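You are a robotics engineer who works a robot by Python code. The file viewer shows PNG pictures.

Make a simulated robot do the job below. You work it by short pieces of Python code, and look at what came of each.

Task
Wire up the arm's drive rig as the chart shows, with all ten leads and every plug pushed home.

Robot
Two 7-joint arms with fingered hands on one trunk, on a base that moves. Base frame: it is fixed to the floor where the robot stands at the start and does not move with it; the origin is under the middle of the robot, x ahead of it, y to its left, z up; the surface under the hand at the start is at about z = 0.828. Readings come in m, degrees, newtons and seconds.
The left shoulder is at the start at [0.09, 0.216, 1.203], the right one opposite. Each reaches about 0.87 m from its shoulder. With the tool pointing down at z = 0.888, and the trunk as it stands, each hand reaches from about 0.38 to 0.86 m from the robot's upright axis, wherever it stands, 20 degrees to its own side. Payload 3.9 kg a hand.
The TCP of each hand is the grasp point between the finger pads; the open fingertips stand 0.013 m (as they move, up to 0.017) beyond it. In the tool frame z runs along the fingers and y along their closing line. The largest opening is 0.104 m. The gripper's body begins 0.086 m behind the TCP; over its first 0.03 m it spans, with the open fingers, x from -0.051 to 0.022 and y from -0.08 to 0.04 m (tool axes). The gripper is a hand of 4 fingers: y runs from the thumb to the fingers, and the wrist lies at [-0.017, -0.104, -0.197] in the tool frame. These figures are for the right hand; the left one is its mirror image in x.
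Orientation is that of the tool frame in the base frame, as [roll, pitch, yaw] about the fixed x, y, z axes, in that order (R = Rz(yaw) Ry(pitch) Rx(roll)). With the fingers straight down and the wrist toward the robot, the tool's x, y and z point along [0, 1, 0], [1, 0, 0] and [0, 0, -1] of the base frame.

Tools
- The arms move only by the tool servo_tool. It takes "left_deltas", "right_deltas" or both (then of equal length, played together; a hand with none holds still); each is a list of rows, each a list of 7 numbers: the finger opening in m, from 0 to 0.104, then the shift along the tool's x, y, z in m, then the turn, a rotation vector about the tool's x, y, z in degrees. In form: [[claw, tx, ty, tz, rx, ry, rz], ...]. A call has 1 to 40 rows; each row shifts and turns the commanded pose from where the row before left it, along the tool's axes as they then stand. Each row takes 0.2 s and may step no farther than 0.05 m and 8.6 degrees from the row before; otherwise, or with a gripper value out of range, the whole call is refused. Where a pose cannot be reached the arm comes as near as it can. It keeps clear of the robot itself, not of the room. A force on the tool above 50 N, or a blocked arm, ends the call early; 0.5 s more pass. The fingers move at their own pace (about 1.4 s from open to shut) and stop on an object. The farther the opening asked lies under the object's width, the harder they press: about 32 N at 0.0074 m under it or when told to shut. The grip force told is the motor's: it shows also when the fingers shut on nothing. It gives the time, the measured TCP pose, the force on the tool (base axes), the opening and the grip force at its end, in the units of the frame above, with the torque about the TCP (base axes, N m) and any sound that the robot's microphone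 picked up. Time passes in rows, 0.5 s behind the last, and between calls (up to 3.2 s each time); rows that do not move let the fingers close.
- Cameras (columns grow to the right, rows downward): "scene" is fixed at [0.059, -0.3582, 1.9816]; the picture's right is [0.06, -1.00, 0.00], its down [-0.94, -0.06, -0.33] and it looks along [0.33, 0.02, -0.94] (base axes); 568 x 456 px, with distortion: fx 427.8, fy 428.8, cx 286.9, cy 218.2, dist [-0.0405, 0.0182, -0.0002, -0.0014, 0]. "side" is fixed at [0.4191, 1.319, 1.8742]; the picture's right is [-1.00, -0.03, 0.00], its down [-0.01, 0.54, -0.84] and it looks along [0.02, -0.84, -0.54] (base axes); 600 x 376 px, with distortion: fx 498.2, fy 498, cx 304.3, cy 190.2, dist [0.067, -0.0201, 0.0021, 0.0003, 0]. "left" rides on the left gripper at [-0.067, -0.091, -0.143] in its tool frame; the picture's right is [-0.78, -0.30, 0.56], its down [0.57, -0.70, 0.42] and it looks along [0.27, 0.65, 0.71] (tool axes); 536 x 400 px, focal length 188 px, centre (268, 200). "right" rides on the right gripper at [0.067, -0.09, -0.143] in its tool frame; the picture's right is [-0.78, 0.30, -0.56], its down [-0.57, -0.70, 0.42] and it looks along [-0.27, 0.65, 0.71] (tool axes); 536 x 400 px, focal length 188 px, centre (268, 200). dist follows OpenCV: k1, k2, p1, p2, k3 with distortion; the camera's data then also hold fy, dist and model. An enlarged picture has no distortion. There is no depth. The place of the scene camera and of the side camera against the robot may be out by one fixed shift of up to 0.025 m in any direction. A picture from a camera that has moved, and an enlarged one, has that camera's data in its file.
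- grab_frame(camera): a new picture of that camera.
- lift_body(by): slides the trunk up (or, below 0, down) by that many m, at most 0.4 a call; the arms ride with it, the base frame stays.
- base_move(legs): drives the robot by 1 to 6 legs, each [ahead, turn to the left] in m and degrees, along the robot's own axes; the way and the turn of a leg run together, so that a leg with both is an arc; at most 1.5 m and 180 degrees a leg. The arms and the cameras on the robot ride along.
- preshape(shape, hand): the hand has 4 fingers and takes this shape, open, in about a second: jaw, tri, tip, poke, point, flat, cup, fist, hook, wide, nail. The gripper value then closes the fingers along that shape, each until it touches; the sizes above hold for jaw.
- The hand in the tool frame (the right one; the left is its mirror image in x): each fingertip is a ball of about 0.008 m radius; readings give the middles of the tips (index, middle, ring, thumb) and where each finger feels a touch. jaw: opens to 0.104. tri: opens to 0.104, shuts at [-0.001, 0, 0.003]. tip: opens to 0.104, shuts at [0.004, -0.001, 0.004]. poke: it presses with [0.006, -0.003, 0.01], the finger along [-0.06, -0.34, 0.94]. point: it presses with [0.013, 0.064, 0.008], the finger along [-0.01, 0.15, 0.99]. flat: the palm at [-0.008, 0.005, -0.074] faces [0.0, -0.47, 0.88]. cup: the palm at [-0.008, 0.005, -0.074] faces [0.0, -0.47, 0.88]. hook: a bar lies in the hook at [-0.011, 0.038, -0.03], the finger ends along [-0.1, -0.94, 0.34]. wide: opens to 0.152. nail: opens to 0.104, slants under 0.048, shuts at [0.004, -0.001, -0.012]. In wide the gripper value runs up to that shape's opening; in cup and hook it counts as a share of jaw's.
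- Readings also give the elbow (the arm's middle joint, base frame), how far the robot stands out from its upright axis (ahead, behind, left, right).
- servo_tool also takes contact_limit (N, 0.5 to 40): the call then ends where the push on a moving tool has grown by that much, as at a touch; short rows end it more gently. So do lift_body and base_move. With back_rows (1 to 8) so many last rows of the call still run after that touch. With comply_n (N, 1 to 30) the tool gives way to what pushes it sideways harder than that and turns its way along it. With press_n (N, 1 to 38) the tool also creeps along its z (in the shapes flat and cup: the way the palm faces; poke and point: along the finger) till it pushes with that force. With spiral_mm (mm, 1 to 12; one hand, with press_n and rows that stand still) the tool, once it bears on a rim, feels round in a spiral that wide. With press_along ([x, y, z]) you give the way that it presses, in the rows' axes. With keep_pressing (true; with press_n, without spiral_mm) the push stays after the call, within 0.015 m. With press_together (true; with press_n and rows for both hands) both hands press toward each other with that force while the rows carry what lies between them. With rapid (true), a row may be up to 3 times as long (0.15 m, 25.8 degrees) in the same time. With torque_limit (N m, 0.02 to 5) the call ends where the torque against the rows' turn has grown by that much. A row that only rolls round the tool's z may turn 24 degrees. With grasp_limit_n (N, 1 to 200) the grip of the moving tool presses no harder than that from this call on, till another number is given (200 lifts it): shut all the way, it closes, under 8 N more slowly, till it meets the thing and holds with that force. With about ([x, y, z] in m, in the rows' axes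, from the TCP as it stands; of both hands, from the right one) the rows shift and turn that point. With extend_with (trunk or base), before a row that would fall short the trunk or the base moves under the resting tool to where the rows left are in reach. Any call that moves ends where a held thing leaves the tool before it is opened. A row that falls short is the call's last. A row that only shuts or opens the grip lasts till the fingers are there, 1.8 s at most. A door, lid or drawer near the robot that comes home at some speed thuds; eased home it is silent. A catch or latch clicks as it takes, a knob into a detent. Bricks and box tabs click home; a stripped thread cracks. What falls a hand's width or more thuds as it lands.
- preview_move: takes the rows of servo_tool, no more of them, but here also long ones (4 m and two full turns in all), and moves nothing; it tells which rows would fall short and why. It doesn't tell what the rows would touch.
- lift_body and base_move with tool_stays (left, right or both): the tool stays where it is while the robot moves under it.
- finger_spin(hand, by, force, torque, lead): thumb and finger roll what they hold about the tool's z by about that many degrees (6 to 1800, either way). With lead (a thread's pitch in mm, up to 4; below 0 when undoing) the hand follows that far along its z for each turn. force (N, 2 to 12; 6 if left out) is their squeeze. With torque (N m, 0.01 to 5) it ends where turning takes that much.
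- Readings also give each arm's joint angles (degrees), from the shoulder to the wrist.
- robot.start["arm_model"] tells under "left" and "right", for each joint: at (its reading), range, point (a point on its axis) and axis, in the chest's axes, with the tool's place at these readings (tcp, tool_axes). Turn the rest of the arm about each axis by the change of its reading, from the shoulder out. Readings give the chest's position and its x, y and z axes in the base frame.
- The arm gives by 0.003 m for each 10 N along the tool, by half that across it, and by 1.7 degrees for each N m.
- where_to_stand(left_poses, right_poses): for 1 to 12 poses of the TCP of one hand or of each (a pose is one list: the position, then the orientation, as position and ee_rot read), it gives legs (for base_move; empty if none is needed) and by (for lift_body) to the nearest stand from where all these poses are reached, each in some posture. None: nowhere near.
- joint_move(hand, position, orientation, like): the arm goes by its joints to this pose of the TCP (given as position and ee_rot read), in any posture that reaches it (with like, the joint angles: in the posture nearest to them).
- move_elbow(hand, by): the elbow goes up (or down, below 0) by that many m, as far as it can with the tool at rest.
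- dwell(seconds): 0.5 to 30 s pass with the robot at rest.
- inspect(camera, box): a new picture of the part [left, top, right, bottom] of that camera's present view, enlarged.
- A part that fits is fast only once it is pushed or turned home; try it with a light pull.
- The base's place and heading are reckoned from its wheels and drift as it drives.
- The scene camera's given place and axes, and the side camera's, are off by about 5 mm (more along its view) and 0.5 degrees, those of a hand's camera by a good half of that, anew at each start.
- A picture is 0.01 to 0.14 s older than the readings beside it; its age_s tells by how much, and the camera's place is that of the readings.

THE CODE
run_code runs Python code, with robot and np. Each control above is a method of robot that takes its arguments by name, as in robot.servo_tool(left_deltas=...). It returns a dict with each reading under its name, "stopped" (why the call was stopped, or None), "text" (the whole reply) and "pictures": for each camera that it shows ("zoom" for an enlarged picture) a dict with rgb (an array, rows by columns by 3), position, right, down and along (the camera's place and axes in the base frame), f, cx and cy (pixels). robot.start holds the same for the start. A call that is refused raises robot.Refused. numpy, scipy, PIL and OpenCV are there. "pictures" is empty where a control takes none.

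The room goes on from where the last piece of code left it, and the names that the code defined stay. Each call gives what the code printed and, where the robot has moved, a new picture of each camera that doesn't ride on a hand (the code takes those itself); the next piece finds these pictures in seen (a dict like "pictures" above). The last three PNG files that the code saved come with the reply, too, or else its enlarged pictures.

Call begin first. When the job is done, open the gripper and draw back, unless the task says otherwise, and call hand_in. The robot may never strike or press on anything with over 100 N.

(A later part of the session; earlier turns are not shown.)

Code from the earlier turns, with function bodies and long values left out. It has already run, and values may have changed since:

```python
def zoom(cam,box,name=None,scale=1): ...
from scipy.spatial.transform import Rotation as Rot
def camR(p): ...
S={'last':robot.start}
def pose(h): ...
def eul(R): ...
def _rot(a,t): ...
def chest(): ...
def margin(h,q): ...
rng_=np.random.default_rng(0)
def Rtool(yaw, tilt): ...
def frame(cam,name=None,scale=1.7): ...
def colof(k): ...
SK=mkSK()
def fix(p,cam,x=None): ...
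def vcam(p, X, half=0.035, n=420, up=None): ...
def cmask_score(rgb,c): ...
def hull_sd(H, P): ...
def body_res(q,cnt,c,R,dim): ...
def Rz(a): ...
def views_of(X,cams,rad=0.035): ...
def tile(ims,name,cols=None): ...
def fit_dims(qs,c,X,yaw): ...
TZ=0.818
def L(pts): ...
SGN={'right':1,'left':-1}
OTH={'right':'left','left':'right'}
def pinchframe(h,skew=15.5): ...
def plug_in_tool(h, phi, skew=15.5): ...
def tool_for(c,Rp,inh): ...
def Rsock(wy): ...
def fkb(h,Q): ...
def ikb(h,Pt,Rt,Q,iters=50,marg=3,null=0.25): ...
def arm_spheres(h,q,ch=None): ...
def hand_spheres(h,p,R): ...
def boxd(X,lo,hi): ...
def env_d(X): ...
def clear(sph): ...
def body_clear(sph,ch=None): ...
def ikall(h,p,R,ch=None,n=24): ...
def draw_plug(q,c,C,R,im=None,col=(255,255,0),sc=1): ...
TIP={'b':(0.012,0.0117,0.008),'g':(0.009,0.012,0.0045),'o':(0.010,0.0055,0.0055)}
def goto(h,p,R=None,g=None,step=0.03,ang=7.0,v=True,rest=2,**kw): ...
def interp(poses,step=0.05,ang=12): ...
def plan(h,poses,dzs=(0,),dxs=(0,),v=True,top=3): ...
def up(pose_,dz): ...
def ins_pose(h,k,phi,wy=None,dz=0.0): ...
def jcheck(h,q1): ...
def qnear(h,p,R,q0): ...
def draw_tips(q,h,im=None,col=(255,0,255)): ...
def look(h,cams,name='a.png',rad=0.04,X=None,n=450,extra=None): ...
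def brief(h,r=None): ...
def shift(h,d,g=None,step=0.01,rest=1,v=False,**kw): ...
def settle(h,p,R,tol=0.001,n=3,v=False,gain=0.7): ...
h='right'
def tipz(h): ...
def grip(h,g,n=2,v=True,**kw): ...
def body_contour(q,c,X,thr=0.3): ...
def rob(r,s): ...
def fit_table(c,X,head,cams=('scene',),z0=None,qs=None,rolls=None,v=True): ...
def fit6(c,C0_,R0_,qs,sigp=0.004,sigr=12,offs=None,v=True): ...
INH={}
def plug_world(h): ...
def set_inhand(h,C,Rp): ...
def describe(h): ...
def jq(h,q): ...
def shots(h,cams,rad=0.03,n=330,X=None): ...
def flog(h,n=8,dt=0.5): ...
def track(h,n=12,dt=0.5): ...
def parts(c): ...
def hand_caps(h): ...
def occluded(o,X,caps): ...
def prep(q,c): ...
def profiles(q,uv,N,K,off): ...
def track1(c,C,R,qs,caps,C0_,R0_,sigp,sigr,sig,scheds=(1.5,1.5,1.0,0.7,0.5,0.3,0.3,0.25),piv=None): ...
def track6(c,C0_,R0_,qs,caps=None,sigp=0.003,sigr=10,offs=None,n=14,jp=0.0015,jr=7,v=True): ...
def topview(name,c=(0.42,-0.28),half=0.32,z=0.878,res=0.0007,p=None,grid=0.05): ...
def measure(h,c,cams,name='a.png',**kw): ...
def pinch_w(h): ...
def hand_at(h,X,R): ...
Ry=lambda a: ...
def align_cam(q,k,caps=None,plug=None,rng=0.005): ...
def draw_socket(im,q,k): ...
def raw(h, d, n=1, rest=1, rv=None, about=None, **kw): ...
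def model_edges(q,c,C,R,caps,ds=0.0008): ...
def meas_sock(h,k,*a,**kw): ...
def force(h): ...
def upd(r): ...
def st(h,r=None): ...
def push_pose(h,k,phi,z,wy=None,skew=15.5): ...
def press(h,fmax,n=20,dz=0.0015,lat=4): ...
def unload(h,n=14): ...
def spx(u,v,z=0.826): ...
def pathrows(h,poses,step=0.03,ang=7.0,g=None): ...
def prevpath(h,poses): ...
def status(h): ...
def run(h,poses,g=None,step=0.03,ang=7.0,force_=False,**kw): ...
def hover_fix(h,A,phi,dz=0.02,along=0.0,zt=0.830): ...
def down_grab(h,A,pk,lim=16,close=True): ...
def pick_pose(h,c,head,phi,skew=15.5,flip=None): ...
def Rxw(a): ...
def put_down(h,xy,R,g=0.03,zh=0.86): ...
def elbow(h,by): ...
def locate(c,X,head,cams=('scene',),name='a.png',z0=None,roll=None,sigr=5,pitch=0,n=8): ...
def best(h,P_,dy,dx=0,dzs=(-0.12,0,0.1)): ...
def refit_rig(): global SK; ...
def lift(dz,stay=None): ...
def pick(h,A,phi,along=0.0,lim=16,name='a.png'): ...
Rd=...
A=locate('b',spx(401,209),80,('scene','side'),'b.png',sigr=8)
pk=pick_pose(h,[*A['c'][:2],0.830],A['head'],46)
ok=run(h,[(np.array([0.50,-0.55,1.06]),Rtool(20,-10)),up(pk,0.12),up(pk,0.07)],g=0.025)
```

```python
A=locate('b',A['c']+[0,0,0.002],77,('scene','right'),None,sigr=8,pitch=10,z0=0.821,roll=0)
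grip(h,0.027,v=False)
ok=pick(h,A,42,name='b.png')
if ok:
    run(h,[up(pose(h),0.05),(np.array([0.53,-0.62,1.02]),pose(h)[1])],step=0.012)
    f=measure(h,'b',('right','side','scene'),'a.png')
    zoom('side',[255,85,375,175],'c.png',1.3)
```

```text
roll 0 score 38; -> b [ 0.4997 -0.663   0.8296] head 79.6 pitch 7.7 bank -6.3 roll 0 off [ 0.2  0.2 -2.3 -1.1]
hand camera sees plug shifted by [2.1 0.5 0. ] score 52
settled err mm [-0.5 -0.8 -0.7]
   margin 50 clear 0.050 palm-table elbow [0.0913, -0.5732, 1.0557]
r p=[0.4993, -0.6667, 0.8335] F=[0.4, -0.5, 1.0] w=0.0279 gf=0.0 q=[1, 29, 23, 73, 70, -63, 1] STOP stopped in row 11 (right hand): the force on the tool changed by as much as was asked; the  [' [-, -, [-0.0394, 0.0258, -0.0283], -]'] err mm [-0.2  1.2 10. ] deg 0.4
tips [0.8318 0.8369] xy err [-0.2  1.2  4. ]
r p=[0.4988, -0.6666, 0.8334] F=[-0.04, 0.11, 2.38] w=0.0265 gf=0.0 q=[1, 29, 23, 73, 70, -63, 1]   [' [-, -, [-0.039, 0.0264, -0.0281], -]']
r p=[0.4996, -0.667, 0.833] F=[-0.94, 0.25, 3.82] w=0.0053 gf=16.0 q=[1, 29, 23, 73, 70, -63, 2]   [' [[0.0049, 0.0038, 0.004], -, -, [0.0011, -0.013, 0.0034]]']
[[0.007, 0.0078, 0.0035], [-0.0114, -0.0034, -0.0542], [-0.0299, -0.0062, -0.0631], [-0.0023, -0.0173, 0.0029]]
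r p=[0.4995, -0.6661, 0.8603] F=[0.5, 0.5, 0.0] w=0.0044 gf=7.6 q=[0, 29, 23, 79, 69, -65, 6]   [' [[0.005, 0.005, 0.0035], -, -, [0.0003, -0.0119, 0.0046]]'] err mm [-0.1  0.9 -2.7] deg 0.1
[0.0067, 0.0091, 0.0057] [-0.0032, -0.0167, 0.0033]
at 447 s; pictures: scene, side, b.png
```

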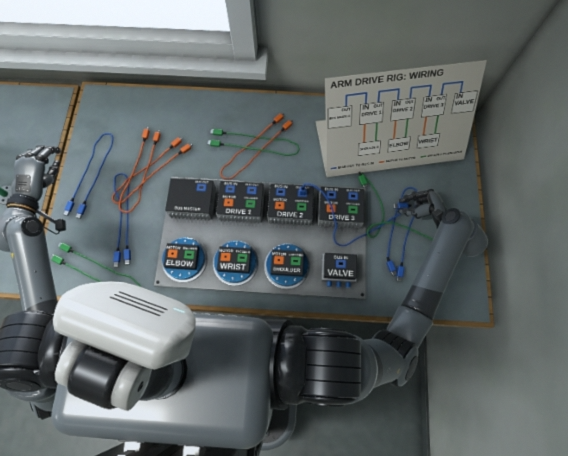

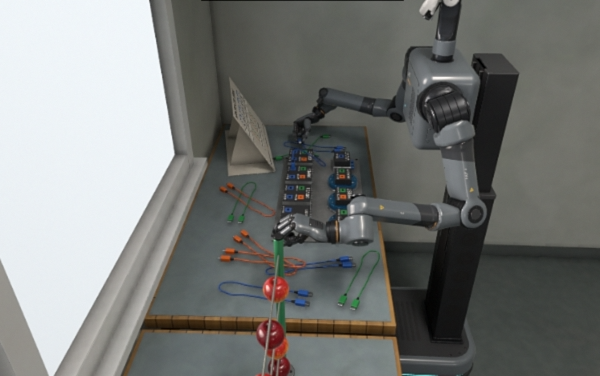

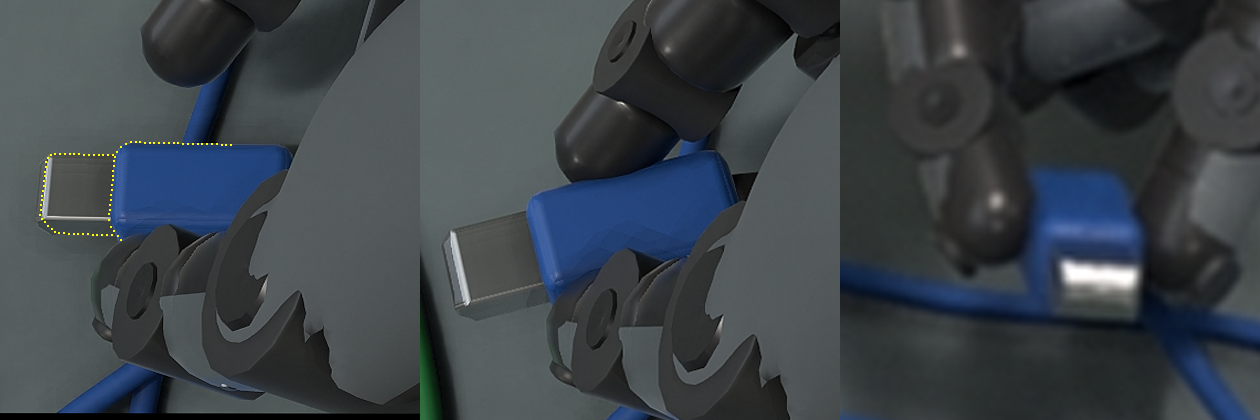

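```python
run(h,[up(pose(h),0.05),(np.array([0.53,-0.62,1.02]),pose(h)[1])],step=0.012)
f=measure(h,'b',('right','side','scene'),'a.png',n=20,jr=10,sigr=15)
zoom('side',[255,85,375,175],'c.png',1.3);
```

```text
preview: every row is in reach
r p=[0.5313, -0.6217, 1.021] F=[0.12, 0.34, -0.25] w=0.004 gf=7.2 q=[0, 34, 23, 103, 65, -75, 32]   [' [[0.0058, 0.0053, 0.004], -, -, [0.0, -0.0123, 0.0041]]'] err mm [ 1.3 -1.7  1. ] deg 0.0
   margin 39 clear 0.167 fore-rwall elbow [0.0905, -0.5939, 1.0695]
track ['right', 'side', 'scene'] scores [151, 125, 123, 120, 110] d mm [-3.4 -1.5 -2.2] drot [ 3.5 -5.  20.5] sd [0.6 0.4 1. ] [0.6 1.6 0.4] off [-0.2 -0.4  0.8  1.9  0.6  1.4]
in hand: phi 54.2 axis off-plane -20.7 width dir [-0.36 -0.93 -0.1 ] pinch in plug mm [ 1.7 -4.4  3.5]
axis [-0.186  0.964  0.192] width [-0.969 -0.148 -0.196] tip [ 0.5245 -0.5919  1.0221]
at 451 s; pictures: scene, side, a.png, c.png
```

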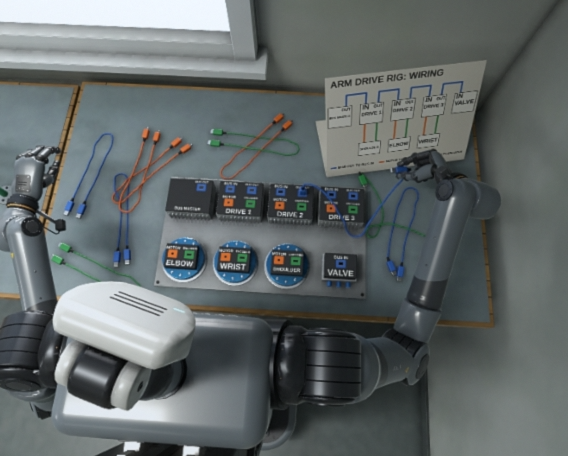

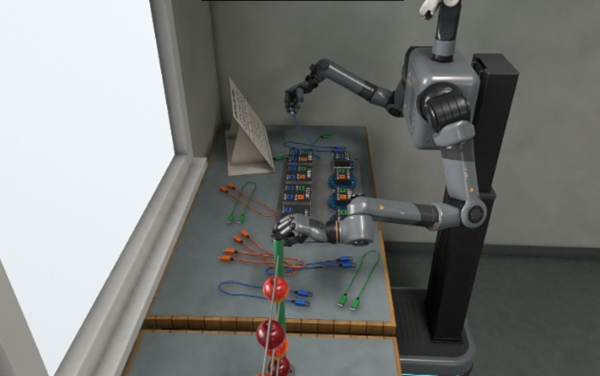

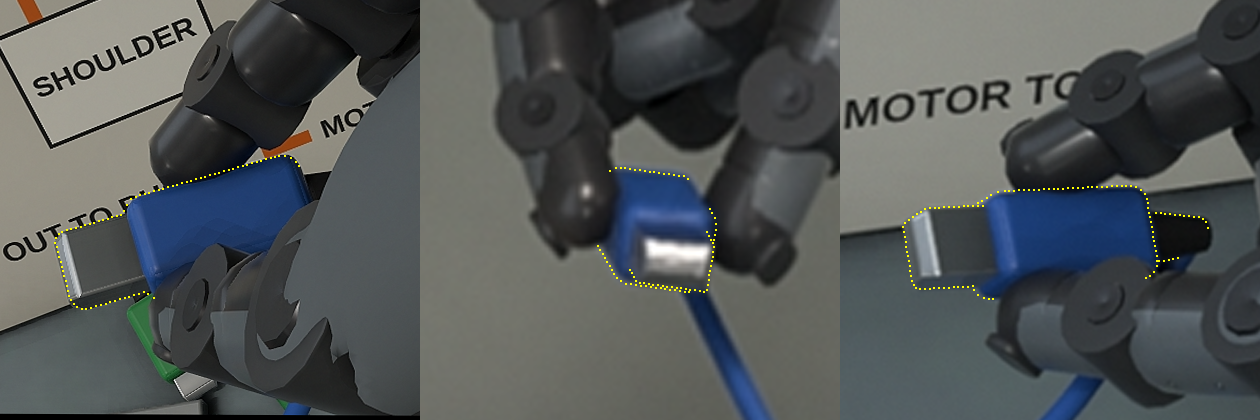

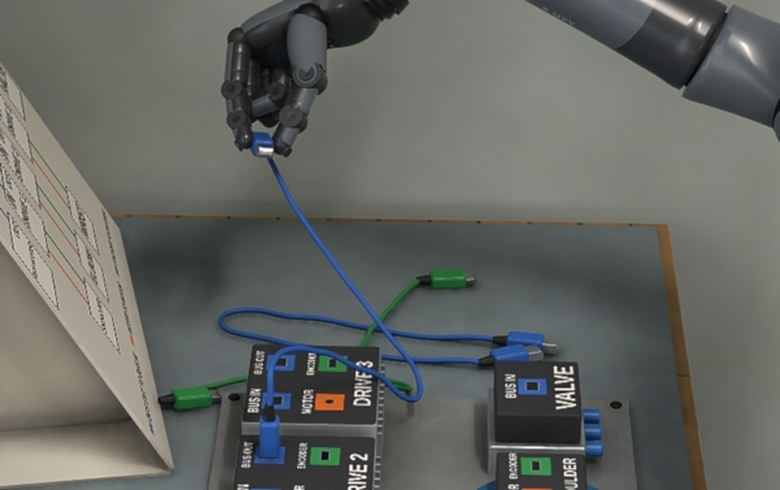

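```python
def ins_target(h,k,dz=0.0,wy=None):
    # hand pose that stands the held plug in socket k (dz above home); picks the width sense nearest the natural hand yaw
    best=None
    for w in((90,-90) if wy is None else(wy,)):
        P_=tool_for(SK[k]+[0,0,0.015+dz],Rsock(w),INH[h]); s=P_[1][1,1]*SGN[h]
        if best is None or s>best[0]: best=(s,P_)
    return best[1]
I=ins_target(h,'D3_in',0.005); print(I[0],eul(I[1]),[(n,np.round(X,3)) for X,r,n in hand_spheres(h,*I)])
```

```text
[ 0.5071 -0.4593  0.9011] [134.2571  39.3206 129.3017] [('wrist', array([ 0.378, -0.537,  0.954])), ('cam', array([ 0.332, -0.506,  0.886])), ('palm', array([ 0.416, -0.495,  0.957])), ('palm', array([ 0.443, -0.461,  0.968]))]
at 451 s; pictures: none, as the robot has not moved
```

```python
def flat_pose(h,xy,head,z=0.826):
    o=[tool_for([xy[0],xy[1],z],Rz(np.radians(head))@Rxw(fl),INH[h]) for fl in(0,90,180,270)]
    return min(o,key=lambda a:a[1][2,2])
F_=flat_pose(h,(0.53,-0.77),20); print(F_[0],eul(F_[1]))
ok=run(h,[(np.array([0.47,-0.76,0.95]),F_[1]),(F_[0]+[-0.06,-0.02,0.04],F_[1]),up(F_,0.035)],step=0.012,ang=5)
ok=ok and put_down(h,F_[0][:2],F_[1])
if ok:
    shift(h,[-0.04,0.10,0.06],step=0.03)
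    A=locate('b',[0.53,-0.77],20,('scene','right','side'),'a.png'); zoom('scene',[335,150,475,290],'b.png',1.3)
```

```text
[ 0.5277 -0.7729  0.8305] [-163.6964  -29.7819  -23.1063]
preview: every row is in reach
r p=[0.5285, -0.7718, 0.8658] F=[-0.21, 0.16, -0.2] w=0.005 gf=7.3 q=[7, 18, 16, 79, -10, -66, 105]   [' [[0.0046, 0.0053, 0.0048], -, -, [0.0, -0.011, 0.0041]]'] err mm [0.8 1.1 0.3] deg 0.4
   margin 41 clear 0.082 palm-table elbow [0.1318, -0.5184, 1.0359]
preview: every row is in reach
r p=[0.5275, -0.773, 0.8329] F=[-0.9, 0.6, 0.5] w=0.004 gf=11.0 q=[7, 17, 16, 74, -11, -60, 107] STOP stopped in row 12 (right hand): the force on the tool changed by as much as was asked; the  [' [[0.0055, 0.0037, 0.0047], -, -, [-0.0012, -0.0108, 0.0028]]'] err mm [-0.2 -0.1 12.9] deg 0.2
not seen
  roll 0 score 51;  roll 90 score 59; -> b [ 0.5296 -0.7684  0.8233] head 15.1 pitch 19.7 bank -4.8 roll 90 off [ 0.   0.   0.3  0.1 -0.1  0.4]
at 468 s; pictures: scene, side, a.png, b.png
```

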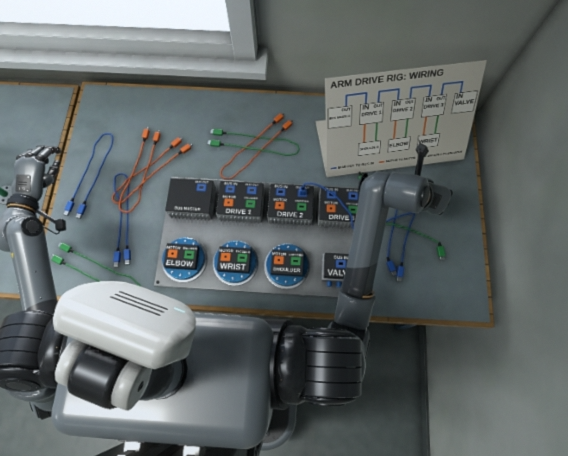

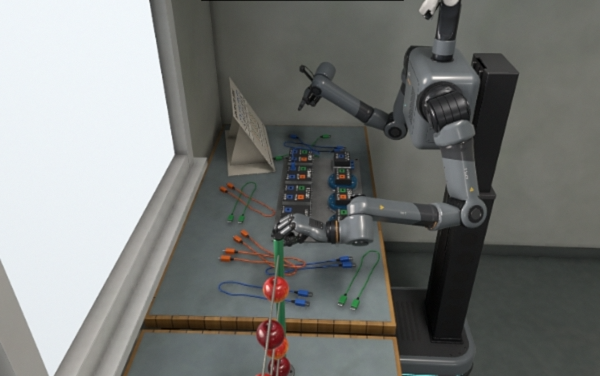

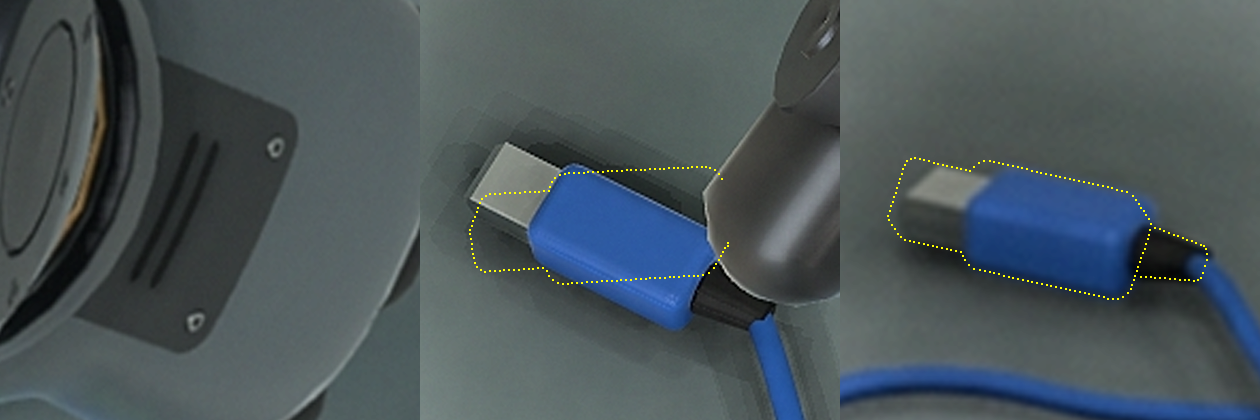

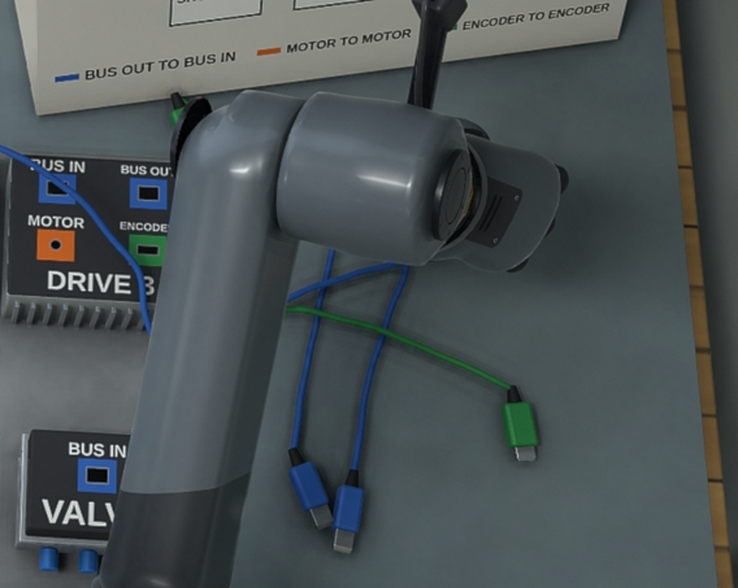

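```python
def locate(c,X,head,cams=('scene',),name='a.png',z0=None,roll=None,sigr=5,pitch=0,n=5):
    z0=TZ+0.001 if z0 is None else z0; X=np.array([X[0],X[1],z0+0.007]); qs=views_of(X,cams); caps=hand_caps('right')+hand_caps('left')
    qs2=[q for q in qs if body_contour(q,c,X) is not None]
    if not qs2: print('not seen'); tile([q['rgb'] for q in qs],name or 'a.png'); return None
    qs=qs2; starts=[(X,head)]
    for q in qs:
        f0=fit_table(c,X,head,qs=[q],z0=z0,v=False,rolls=(0,))
        if 'c' in f0:
            hd=head+(f0['head']-head+90)%180-90
            if abs(hd-head)<60: starts.append((f0['c'],hd))
    best=None
    for roll_ in((roll,) if roll is not None else (0,90) if c!='o' else(0,)):
        bb=None
        for C,hd in starts:
            R=Rz(np.radians(hd))@Ry(-pitch)@Rxw(roll_)
            f=track6(c,C,R,qs,caps,sigp=0.0015 if len(qs)==1 else 0.003,sigr=sigr,n=n,jp=0.001,jr=sigr*0.7,v=False); f['roll']=roll_
            if bb is None or f['score']>bb['score']: bb=f
        print('  roll',roll_,'score %.0f'%bb['score'],end=';')
        if best is None or bb['score']>best['score']: best=bb
    f=best; a=f['R'][:,0]; f['head']=np.degrees(np.arctan2(a[1],a[0])); f['pitch']=np.degrees(np.arcsin(a[2])); f['bank']=np.degrees(np.arcsin(f['R'][2,1 if f['roll']==0 else 2]))
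    print(' ->',c,f['c'],'head %.1f pitch %.1f bank %.1f roll %d'%(f['head'],f['pitch'],f['bank'],f['roll']),[q['cam'] for q in qs],'off',np.round(f['off'].ravel()*1000,1))
    if name: tile(f['ims'],name)
    return f
def pick(h,A,phi,along=0.0,lim=16,name='a.png'):
    r=hover_fix(h,A,phi,along=along)
    if r is None: return False
    pk,ims=r; status(h); ok=down_grab(h,A,pk,lim)
    if ok:
        r=shift(h,[0,0,0.03],step=0.008,v=True); ok=S['last'][h+'_grip_width']>0.002 and not r['stopped']; print(S['last'][h+'_fingertips'][0],S['last'][h+'_fingertips'][3])
    if name: tile(ims+shots(h,[h,'side'],n=380),name)
    return ok
A=locate('b',[0.53,-0.77],0,('right','side'),'b.png')
pk=pick_pose(h,[*A['c'][:2],0.830],A['head'],46); cs=plan(h,[up(pk,0.08),pk],top=1)
```

```text
roll 0 score 164;  roll 90 score 151; -> b [ 0.5285 -0.7621  0.8261] head -24.8 pitch -0.1 bank 2.7 roll 0 ['right', 'side'] off [-1.2 -1.   0.6  0.4]
  dz 0 dx 0 margin 29 q0 [  64   77 -100   82 -133   66    9] q1 [  57   65 -101   68 -135   60   13] clear 0.035 palm-table body 0.253
at 468 s; pictures: b.png
```

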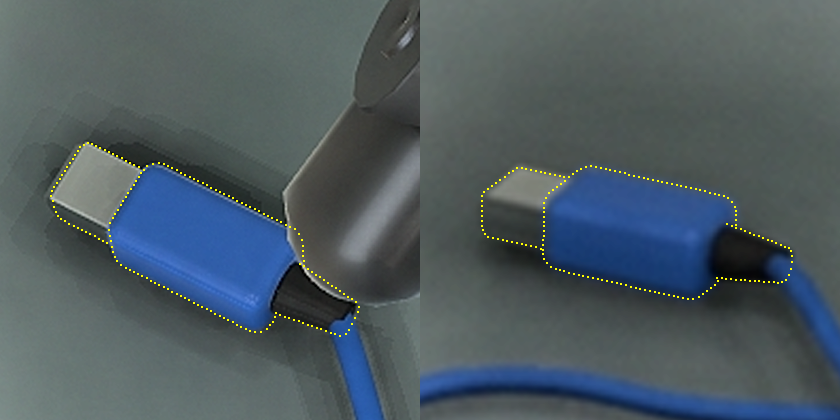

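```python
ok=prevpath(h,[up(pk,0.09),pk]) and run(h,[up(pk,0.09)],g=0.027)
if ok: ok=pick(h,A,46,name='b.png')
if ok:
    run(h,[up(pose(h),0.08)],step=0.012)
    f=measure(h,'b',('right','side'),'a.png',n=14,jr=8,sigr=12)
    I=ins_target(h,'D3_in',0.005); print('camera at insertion',hand_spheres(h,*I)[1][0])
```

```text
preview: every row is in reach
preview: every row is in reach
r p=[0.5242, -0.7592, 0.918] F=[0.43, -0.44, -0.59] w=0.0292 gf=0.1 q=[7, 13, 11, 83, -33, -76, 138]    err mm [ 0.3  0.1 -1.9] deg 0.3
   margin 34 clear 0.113 fore-motors elbow [0.1334, -0.4927, 1.0287]
hand camera sees plug shifted by [1.6 0.1 0. ] score 57
settled err mm [-0.3  1.4  1.2]
   margin 26 clear 0.055 palm-table elbow [0.1327, -0.4853, 1.0298]
r p=[0.5237, -0.76, 0.8315] F=[0.4, -0.3, 2.4] w=0.026 gf=0.2 q=[8, 12, 10, 68, -37, -64, 148] STOP stopped in row 14 (right hand): the force on the tool changed by as much as was asked; the  [' [[0.0041, 0.0223, 0.013], -, -, -]'] err mm [-1.3 -0.8  7.6] deg 0.4
tips [0.8317 0.8328] xy err [-1.3 -0.8  1.6]
r p=[0.524, -0.76, 0.8311] F=[0.25, -0.54, 3.71] w=0.0278 gf=0.2 q=[8, 12, 10, 67, -37, -64, 148]   [' [[0.0043, 0.022, 0.0128], -, [-0.0383, 0.0253, -0.028], -]']
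r p=[0.5254, -0.7595, 0.8305] F=[0.12, -0.62, 3.56] w=0.013 gf=16.4 q=[8, 12, 10, 67, -36, -64, 148]   [' [[0.007, 0.0061, 0.0026], -, -, [-0.0002, -0.0108, 0.0045]]']
[[0.0077, 0.0104, 0.0025], [-0.0108, -0.0045, -0.0521], [-0.0299, -0.007, -0.062], [0.0, -0.0151, 0.0023]]
r p=[0.5241, -0.7603, 0.8593] F=[0.8, 0.1, -0.6] w=0.0131 gf=6.7 q=[8, 12, 11, 73, -35, -68, 143]   [' [[0.0064, 0.0065, 0.0041], -, -, [0.0024, -0.0094, 0.0031]]'] err mm [-1.3 -0.8 -1.2] deg 0.3
[0.0077, 0.0111, 0.0042] [0.0, -0.0151, 0.0023]
preview: every row is in reach
r p=[0.5261, -0.7595, 0.9376] F=[-0.24, 0.03, -0.46] w=0.0131 gf=7.6 q=[8, 12, 13, 86, -33, -78, 134]   [' [[0.0061, 0.0059, 0.0041], -, -, [0.0022, -0.0093, 0.0032]]'] err mm [ 2.   0.8 -1.7] deg 0.3
   margin 36 clear 0.117 fore-motors elbow [0.1392, -0.4887, 1.0293]
track ['right', 'side'] scores [110, 109, 109, 108, 108] d mm [ 1.5 -0.6 -0.7] drot [1.  1.  1.9] sd [0.4 1.  1.7] [2.7 1.3 0.6] off [-0.2  0.   2.1  0.4]
in hand: phi 44.5 axis off-plane -1.6 width dir [ 0.02 -1.   -0.06] pinch in plug mm [-1.8  0.2  3.7]
axis [ 0.92  -0.39  -0.028] width [0.391 0.919 0.052] tip [ 0.5571 -0.7735  0.9332]
camera at insertion [ 0.349  -0.5419  0.942 ]
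at 487 s; pictures: scene, side, b.png, a.png
```

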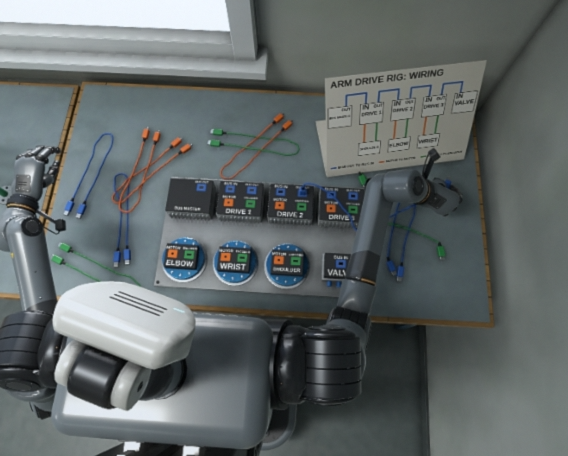

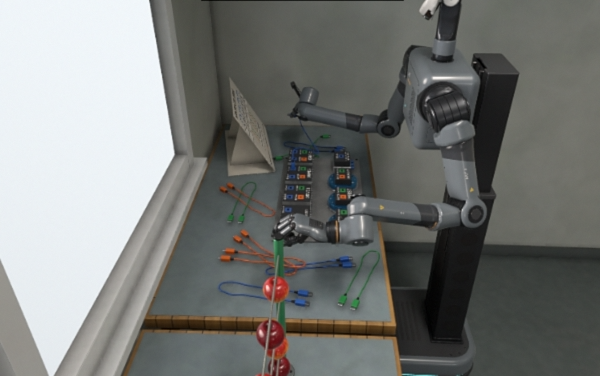

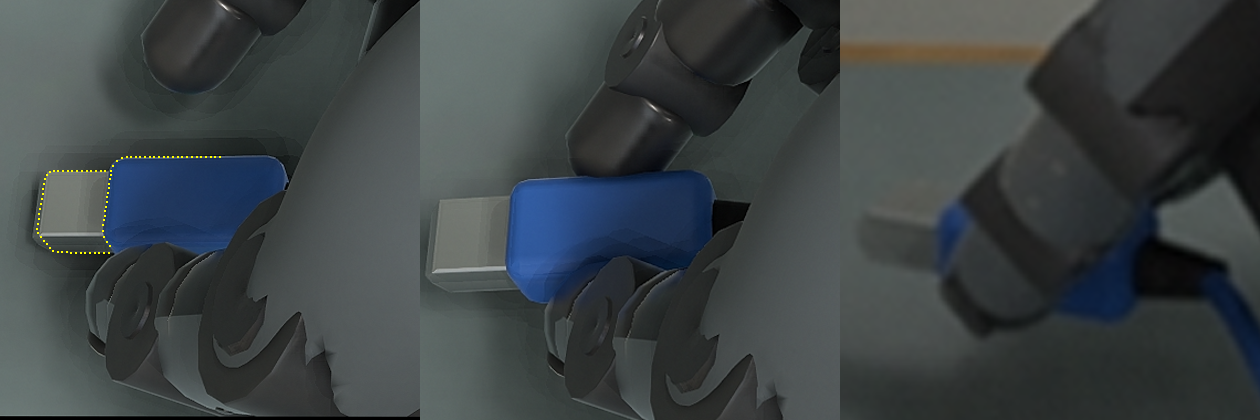

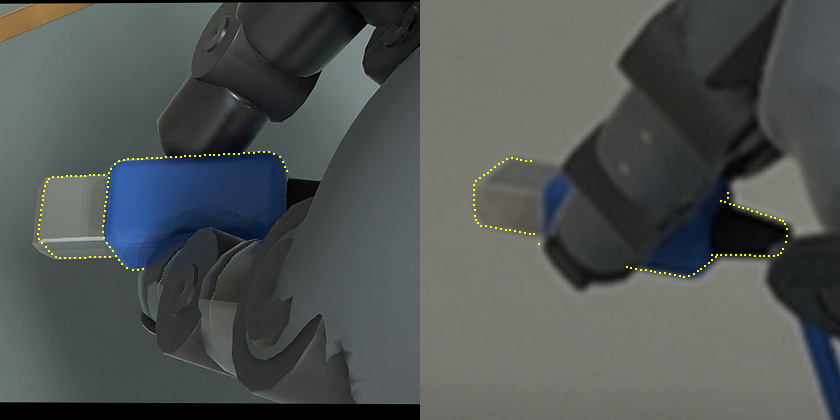

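```python
grip(h,0.0,n=1,grasp_limit_n=24,v=False)
I=ins_target(h,'D3_in',0.005)
ok=run(h,[(np.array([0.55,-0.66,1.10]),Rtool(-60,-20)),(np.array([0.62,-0.52,1.22]),Rtool(20,15)),(np.array([0.68,-0.40,1.20]),I[1])],step=0.02,ang=6)
ims=[zoom('side',[225,55,375,185])['rgb']]
ok=ok and run(h,[(np.array([0.66,-0.38,1.06]),I[1])],step=0.015)
ims.append(zoom('side',[225,75,375,205])['rgb']); tile(ims,'a.png')
```

```text
preview: every row is in reach
r p=[0.6786, -0.4007, 1.2018] F=[-0.14, 0.33, -0.08] w=0.0107 gf=11.1 q=[34, 43, -7, 105, 71, -62, -59]   [' [[0.0062, 0.0065, 0.0042], -, -, [0.0018, -0.0091, 0.0025]]'] err mm [-1.4 -0.7  1.8] deg 0.2
   margin 39 clear 0.171 palm-chart elbow [0.2445, -0.5995, 1.1498]
preview: every row is in reach
r p=[0.661, -0.3804, 1.0568] F=[-0.19, -0.14, -0.25] w=0.0094 gf=10.3 q=[20, 38, -14, 105, 65, -50, -67]   [' [[0.0053, 0.0056, 0.0038], -, -, [-0.0002, -0.0094, 0.0024]]'] err mm [ 1.  -0.4 -3.2] deg 0.3
   margin 38 clear 0.083 palm-chart elbow [0.191, -0.585, 1.0964]
at 499 s; pictures: scene, side, a.png
```

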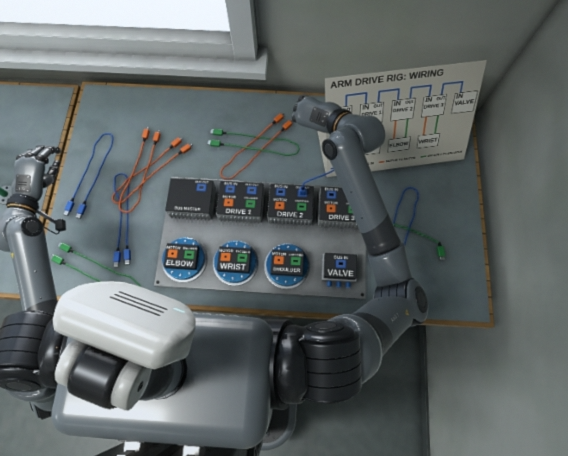

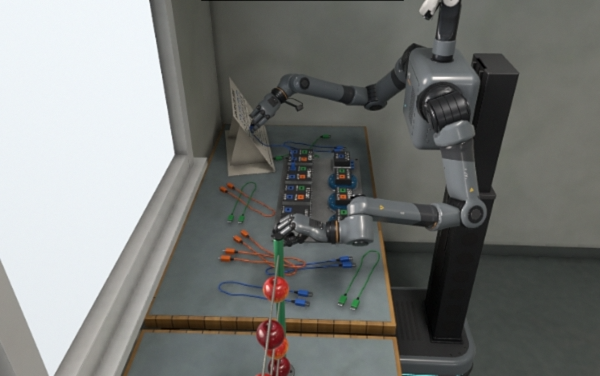

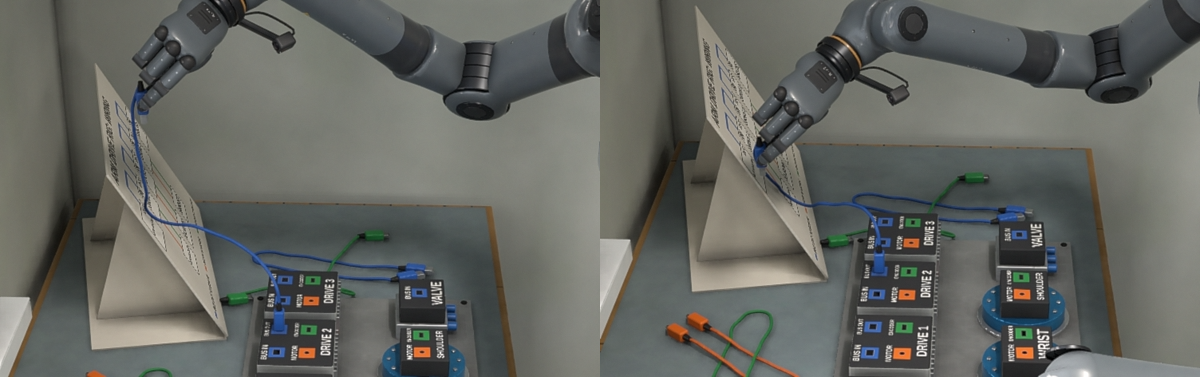

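```python
ok=run(h,[(np.array([0.58,-0.42,1.0]),I[1]),up(I,0.05)],step=0.012)
f=measure(h,'b',('right','side'),'b.png',n=14,jr=8,sigr=12)
zoom('side',[245,115,365,190],'a.png',1.3); print(S['last']['right_fingertips'][0],S['last']['right_fingertips'][3])
```

```text
preview: every row is in reach
r p=[0.5076, -0.4614, 0.9551] F=[0.04, -0.29, 0.02] w=0.0094 gf=10.8 q=[-14, 42, 0, 121, 79, -44, -89]   [' [[0.0059, 0.0053, 0.0041], -, -, [0.0003, -0.0091, 0.0035]]'] err mm [-0.6  0.8 -0. ] deg 0.3
   margin 22 clear 0.093 cam-motors elbow [0.0168, -0.612, 1.0897]
track ['right', 'side'] scores [110, 109, 107, 89, 86] d mm [-0.1 -2.6  0.9] drot [-5.2  1.4  4. ] sd [1.2 0.7 0.5] [0.5 0.5 2. ] off [0.1 0.1 1.  1.3]
in hand: phi 46.0 axis off-plane -6.7 width dir [-0.09 -0.99 -0.07] pinch in plug mm [-1.  -2.6  3.5]
axis [-0.025 -0.096 -0.995] width [ 0.059 -0.994  0.094] tip [ 0.5103 -0.4657  0.922 ]
[0.0085, 0.0098, 0.0047] [-0.0027, -0.0154, 0.0031]
at 504 s; pictures: scene, side, b.png, a.png
```

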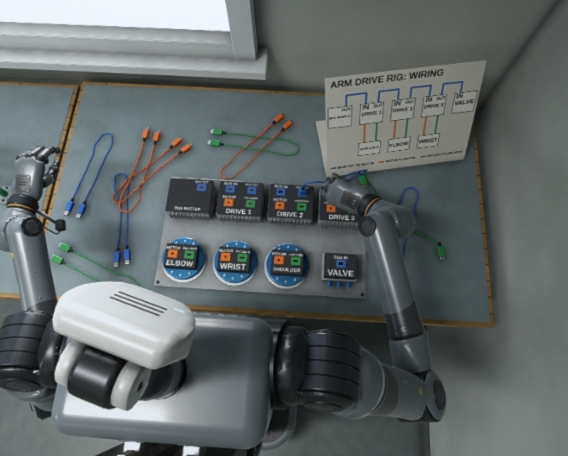

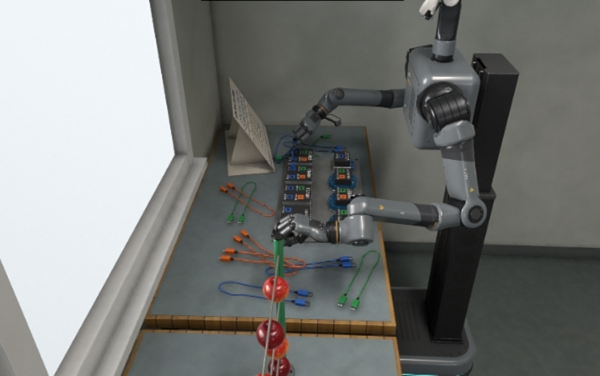

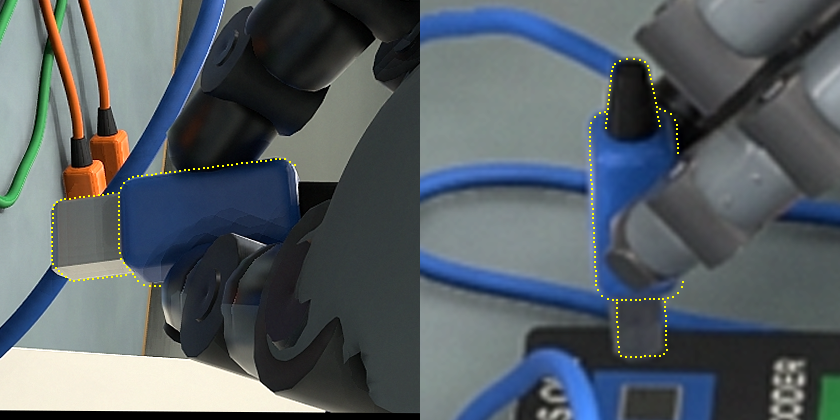

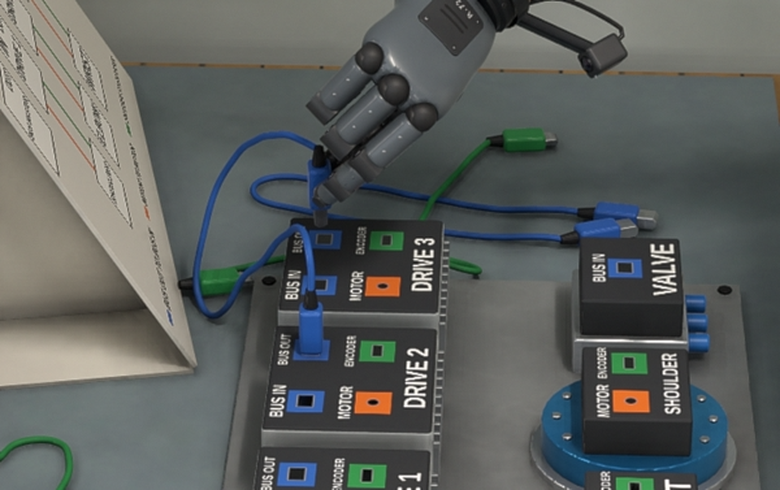

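```python
def correct(h,k,f,ztip,rot=True,gain=1.0):
    c=colof(k); a=f['R'][:,0]; rv=np.cross(a,[0,0,-1.]); rv=np.degrees(rv/ max(np.linalg.norm(rv),1e-9)*np.arcsin(np.linalg.norm(rv)))
    if c!='o': rv=rv+np.array([0,0,-f['yaw']*0.7])
    if not rot or np.linalg.norm(rv)<1.5: rv=rv*0
    d=SK[k]+[0,0,ztip]-f['tip']; d[:2]*=gain
    n=max(2,int(np.ceil(np.linalg.norm(rv)/2.5)),int(np.ceil(np.linalg.norm(d)/0.005)))
    return raw(h,d,n,2,rv=rv,about=f['tip']-f['sh'])
def align(h,k,cams=None,ztip=0.005,it=3,name='a.png'):
    c=colof(k); grip(h,0.0,n=1,grasp_limit_n=15,v=False)
    P_=ins_target(h,k,TIP[c][0]+0.012); goto(h,*P_,step=0.006,ang=3,v=False,contact_limit=3)
    for i in range(it):
        f=meas_sock(h,k,cams,name,jr=5 if i==0 else 3); e=f['tip']-SK[k]
        if np.linalg.norm(e[:2])<0.0008 and e[2]<ztip+0.002 and np.linalg.norm(f['R'][:2,0])<0.05 and (c=='o' or abs(f['yaw'])<4): break
        if i<it-1: correct(h,k,f,ztip,gain=0.85)
    return f
f=align(h,'D3_in',it=4)
```

```text
track ['right', 'side'] scores [102, 101, 100, 97, 96] d mm [ 1.9  0.9 -0.3] drot [ 0.9 -5.1  6.8] sd [0.5 0.4 0.3] [0.6 0.4 2.1] off [ 0.  -0.1  0.   0.3]
in hand: phi 41.0 axis off-plane -5.4 width dir [-0.17 -0.99  0.02] pinch in plug mm [-1.8 -2.4  5.1]
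[('right', array([-0.4,  0.1, -1.4]), 0.33), ('side', array([-0.4,  0.1, -0.2]), 0.17)]
tip-socket mm [3.5 0.9 9.7] tilt deg x,y [5.2 1.6] yaw err 7.1 gap under body 21.5
track ['right', 'side'] scores [101, 101, 101, 101, 101] d mm [-0.4  0.6 -2.3] drot [ 0.9 -1.7 -6.1] sd [0.5 0.4 0.3] [0.5 0.6 2.5] off [-0.   0.1 -0.  -0.1]
in hand: phi 39.4 axis off-plane -4.4 width dir [-0.08 -1.   -0.04] pinch in plug mm [-4.2 -1.3  4.7]
[('right', array([0.2, 0.3, 0.8]), 0.3), ('side', array([-0.4, -0.3,  0.5]), 0.19)]
tip-socket mm [1.9 1.2 5.7] tilt deg x,y [1.6 0.6] yaw err -4.1 gap under body 17.6
track ['right', 'side'] scores [103, 101, 100, 95, 91] d mm [-1.5  0.7  1.4] drot [-1.9  3.6  4.1] sd [0.5 0.4 0.3] [0.4 0.5 2.1] off [ 0.  -0.1  0.1  0.2]
in hand: phi 42.7 axis off-plane -6.7 width dir [-0.15 -0.99 -0.02] pinch in plug mm [-2.6 -0.8  3.2]
[('right', array([ 0.2, -0.6, -0.1]), 0.3), ('side', array([-0.5, -0.2,  0.4]), 0.2)]
tip-socket mm [-2.1 -1.4  6.1] tilt deg x,y [-3.2 -1.7] yaw err 2.8 gap under body 18.0
track ['right', 'side'] scores [106, 106, 106, 105, 105] d mm [-0.2  0.  -0.3] drot [-0.3  1.6  2.8] sd [0.5 0.3 0.3] [0.4 0.4 1.8] off [ 0.1 -0.1  0.1  0.3]
in hand: phi 44.3 axis off-plane -7.1 width dir [-0.19 -0.98  0.02] pinch in plug mm [-2.8 -0.9  3. ]
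[('right', array([-0.3,  0.4, -0.4]), 0.3), ('side', array([-0.5, -0.3,  0.5]), 0.19)]
tip-socket mm [-2.4 -0.7  5.4] tilt deg x,y [-1.8 -0.5] yaw err 3.6 gap under body 17.4
at 509 s; pictures: scene, side, a.png
```

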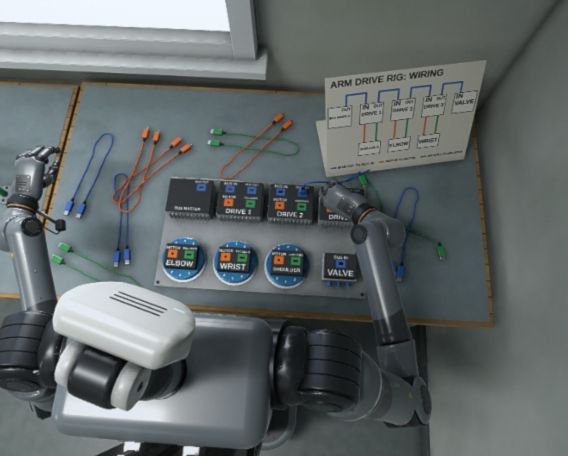

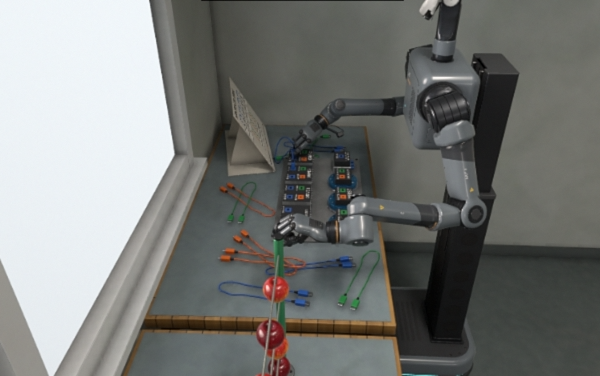

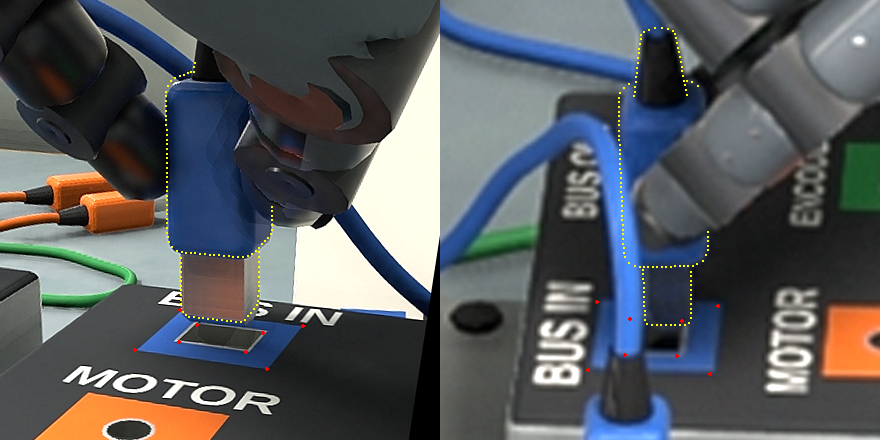

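```python
_tr=track6
def track6(*a,**kw):
    kw['v']=kw.get('v',False); return _tr(*a,**kw)
def describe(h):
    o,P=pinchframe(h); a=P.T@INH[h][1][:,0]
    print('phi %.1f slew %.1f pinch'%(np.degrees(np.arctan2(SGN[h]*a[0],a[2])),np.degrees(np.arcsin(a[1]))),np.round(INH[h][1].T@(o-INH[h][0])*1000,1),end=' | ')
def fine(h,k,f,cams=None,ztip=0.002,it=3,tol=0.0007,name='a.png'):
    for i in range(it):
        p1=pose(h)[0]; correct(h,k,f,ztip,rot=False,gain=0.8); print('moved',np.round((pose(h)[0]-p1)*1000,1))
        f=meas_sock(h,k,cams,name,jr=2.5,sigr=5); e=f['tip']-SK[k]
        if np.linalg.norm(e[:2])<tol: break
    return f
f=fine(h,'D3_in',f)
```

```text
moved [ 2.2  0.7 -4.7]
phi 41.6 slew -5.8 pinch [-2.5 -1.5  4.3] | [('right', array([-0.5,  0.8, -0.5]), 0.3), ('side', array([-0.5, -0.3,  0.5]), 0.2)]
tip-socket mm [2.3 0.5 1. ] tilt deg x,y [1.  0.6] yaw err 2.4 gap under body 13.0
moved [-1.6  0.9  0.3]
phi 39.8 slew -4.9 pinch [-2.1 -0.8  4.9] | [('right', array([-0.2, -0.4, -1.1]), 0.3), ('side', array([-0.4, -0.3,  0.5]), 0.2)]
tip-socket mm [2.4 1.  1.3] tilt deg x,y [2.8 1.3] yaw err -0.8 gap under body 13.3
moved [-2.4 -0.6  0.6]
phi 42.5 slew -6.0 pinch [-1.9 -1.8  3.9] | [('right', array([-0.4,  0.7, -0.5]), 0.3), ('side', array([-0.5, -0.2,  0.4]), 0.2)]
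tip-socket mm [-2.5  0.   2.5] tilt deg x,y [0.1 0.5] yaw err 0.1 gap under body 14.5
at 512 s; pictures: scene, side, a.png
```

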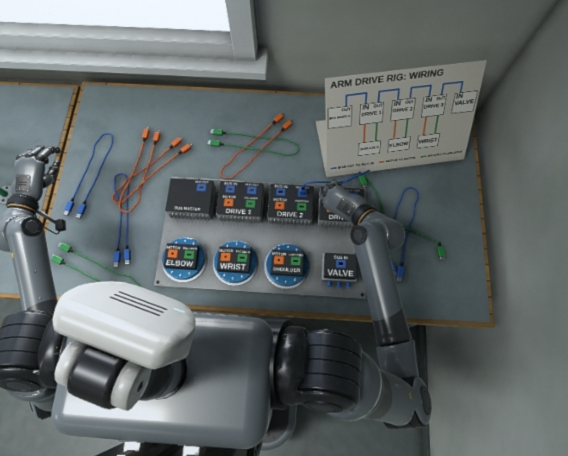

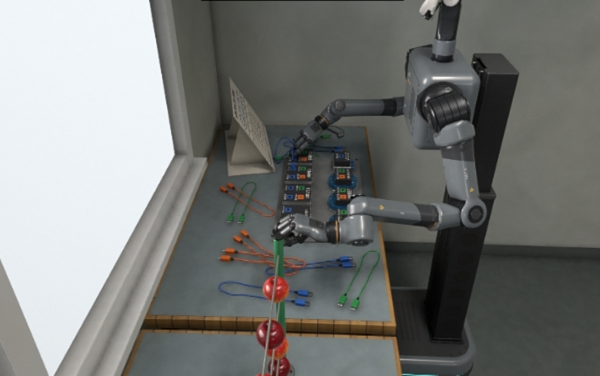

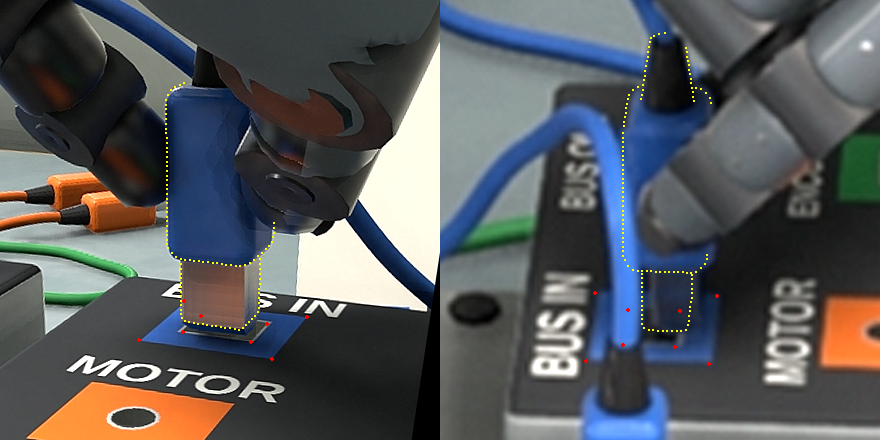

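```python
CAMT={}
for hh in('left','right'):
    b=fix(frame(hh),hh); p,R=pose(hh); CAMT[hh]=(R.T@(b['position']-p),R.T@camR(b))
def observer_poses(ho,X,az,el=28,dist=0.30,n=160,zmin=0.985):
    cpos=np.array(X)+dist*np.array([np.cos(np.radians(el))*np.cos(np.radians(az)),np.cos(np.radians(el))*np.sin(np.radians(az)),np.sin(np.radians(el))]); d=np.array(X)-cpos; d/=np.linalg.norm(d)
    c,C=chest(); oth=arm_spheres(OTH[ho],np.array(S['last'][OTH[ho]+'_joint angles'])); oth.append((pose(OTH[ho])[0],0.05,'f')); cand=[]
    for i in range(n*6):
        u=rng_.uniform(345,480); v=rng_.uniform(60,340); u=u if ho=='left' else 536-u
        r=np.array([(u-268)/188.4,(v-200)/188.4,1]); r/=np.linalg.norm(r); rt=CAMT[ho][1]@r
        R0=Rot.align_vectors([d],[rt])[0].as_matrix(); R=_rot(d,rng_.uniform(0,2*np.pi))@R0; p=cpos-R@CAMT[ho][0]
        sp=hand_spheres(ho,p,R)+[(p,0.03,'tcp'),(p+R@[-0.03*SGN[ho],0.035,-0.04],0.025,'kn')]
        if min(X_[2]-r_ for X_,r_,_ in sp)<zmin or clear(sp)[0]<0.04: continue
        if min(np.linalg.norm(a-b)-ra-rb for a,ra,_ in sp for b,rb,_ in oth)<0.05: continue
        cand.append((p,R))
        if len(cand)>=n: break
    if not cand: return []
    q0=np.array(S['last'][ho+'_joint angles']); Q,e,P=ikb(ho,np.array([C.T@(p-c) for p,R in cand]),np.array([C.T@R for p,R in cand]),np.tile(q0,(len(cand),1)),iters=40,null=0.1); out=[]
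    for (p,R),q,e_ in zip(cand,Q,e):
        if e_>0.002 or margin(ho,q)<10: continue
        sp=arm_spheres(ho,q)
        if clear(sp)[0]<0.06 or body_clear(sp)<0.01: continue
        if min(np.linalg.norm(a-b)-ra-rb for a,ra,_ in sp for b,rb,_ in oth)<0.05: continue
        out.append((np.abs(q-q0).sum()-min(margin(ho,q),30)*3,p,R,q))
    return sorted(out,key=lambda a:a[0])
def observer(ho,k,az,**kw):
    o=observer_poses(ho,SK[k]+[0,0,0.012],az,**kw)
    if not o: print('no observer pose'); return False
    for _,p,R,q in o[:3]:
        cur=pose(ho); via=[] if np.linalg.norm(cur[0]-p)<0.12 else [((cur[0]+p)/2+[0,0,0.05],interp([cur,(p,R)],9,999)[0][1] if False else cur[1]@Rot.from_rotvec(Rot.from_matrix(cur[1].T@R).as_rotvec()/2).as_matrix())]
        if run(ho,via+[(p,R)],step=0.03): return True
        if np.linalg.norm(pose(ho)[0]-cur[0])>0.01: return False
    return False
ok=observer('left','D3_in',108,dist=0.33)
f=meas_sock(h,'D3_in',('right','left'),jr=4,jp=0.0015,n=14)
```

```text
preview: every row is in reach
l p=[0.5784, -0.2733, 1.0295] F=[0.37, -0.52, -0.28] w=0.0192 gf=0.0 q=[9, 15, -30, 105, 69, -15, -34]    err mm [ 1.2  0.4 -2.4] deg 0.2
   margin 38 clear 0.105 fore-motors elbow [0.1473, 0.0855, 1.0274]
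phi 44.6 slew -6.0 pinch [-1.8 -2.5  3.4] | [('right', array([-0.4,  0.6, -0.6]), 0.3), ('left', array([-1.5,  0.7, -2.3]), 0.39)]
tip-socket mm [-4.4 -0.2  2.6] tilt deg x,y [-2.   0.7] yaw err 1.5 gap under body 14.6
at 517 s; pictures: scene, side, a.png
```

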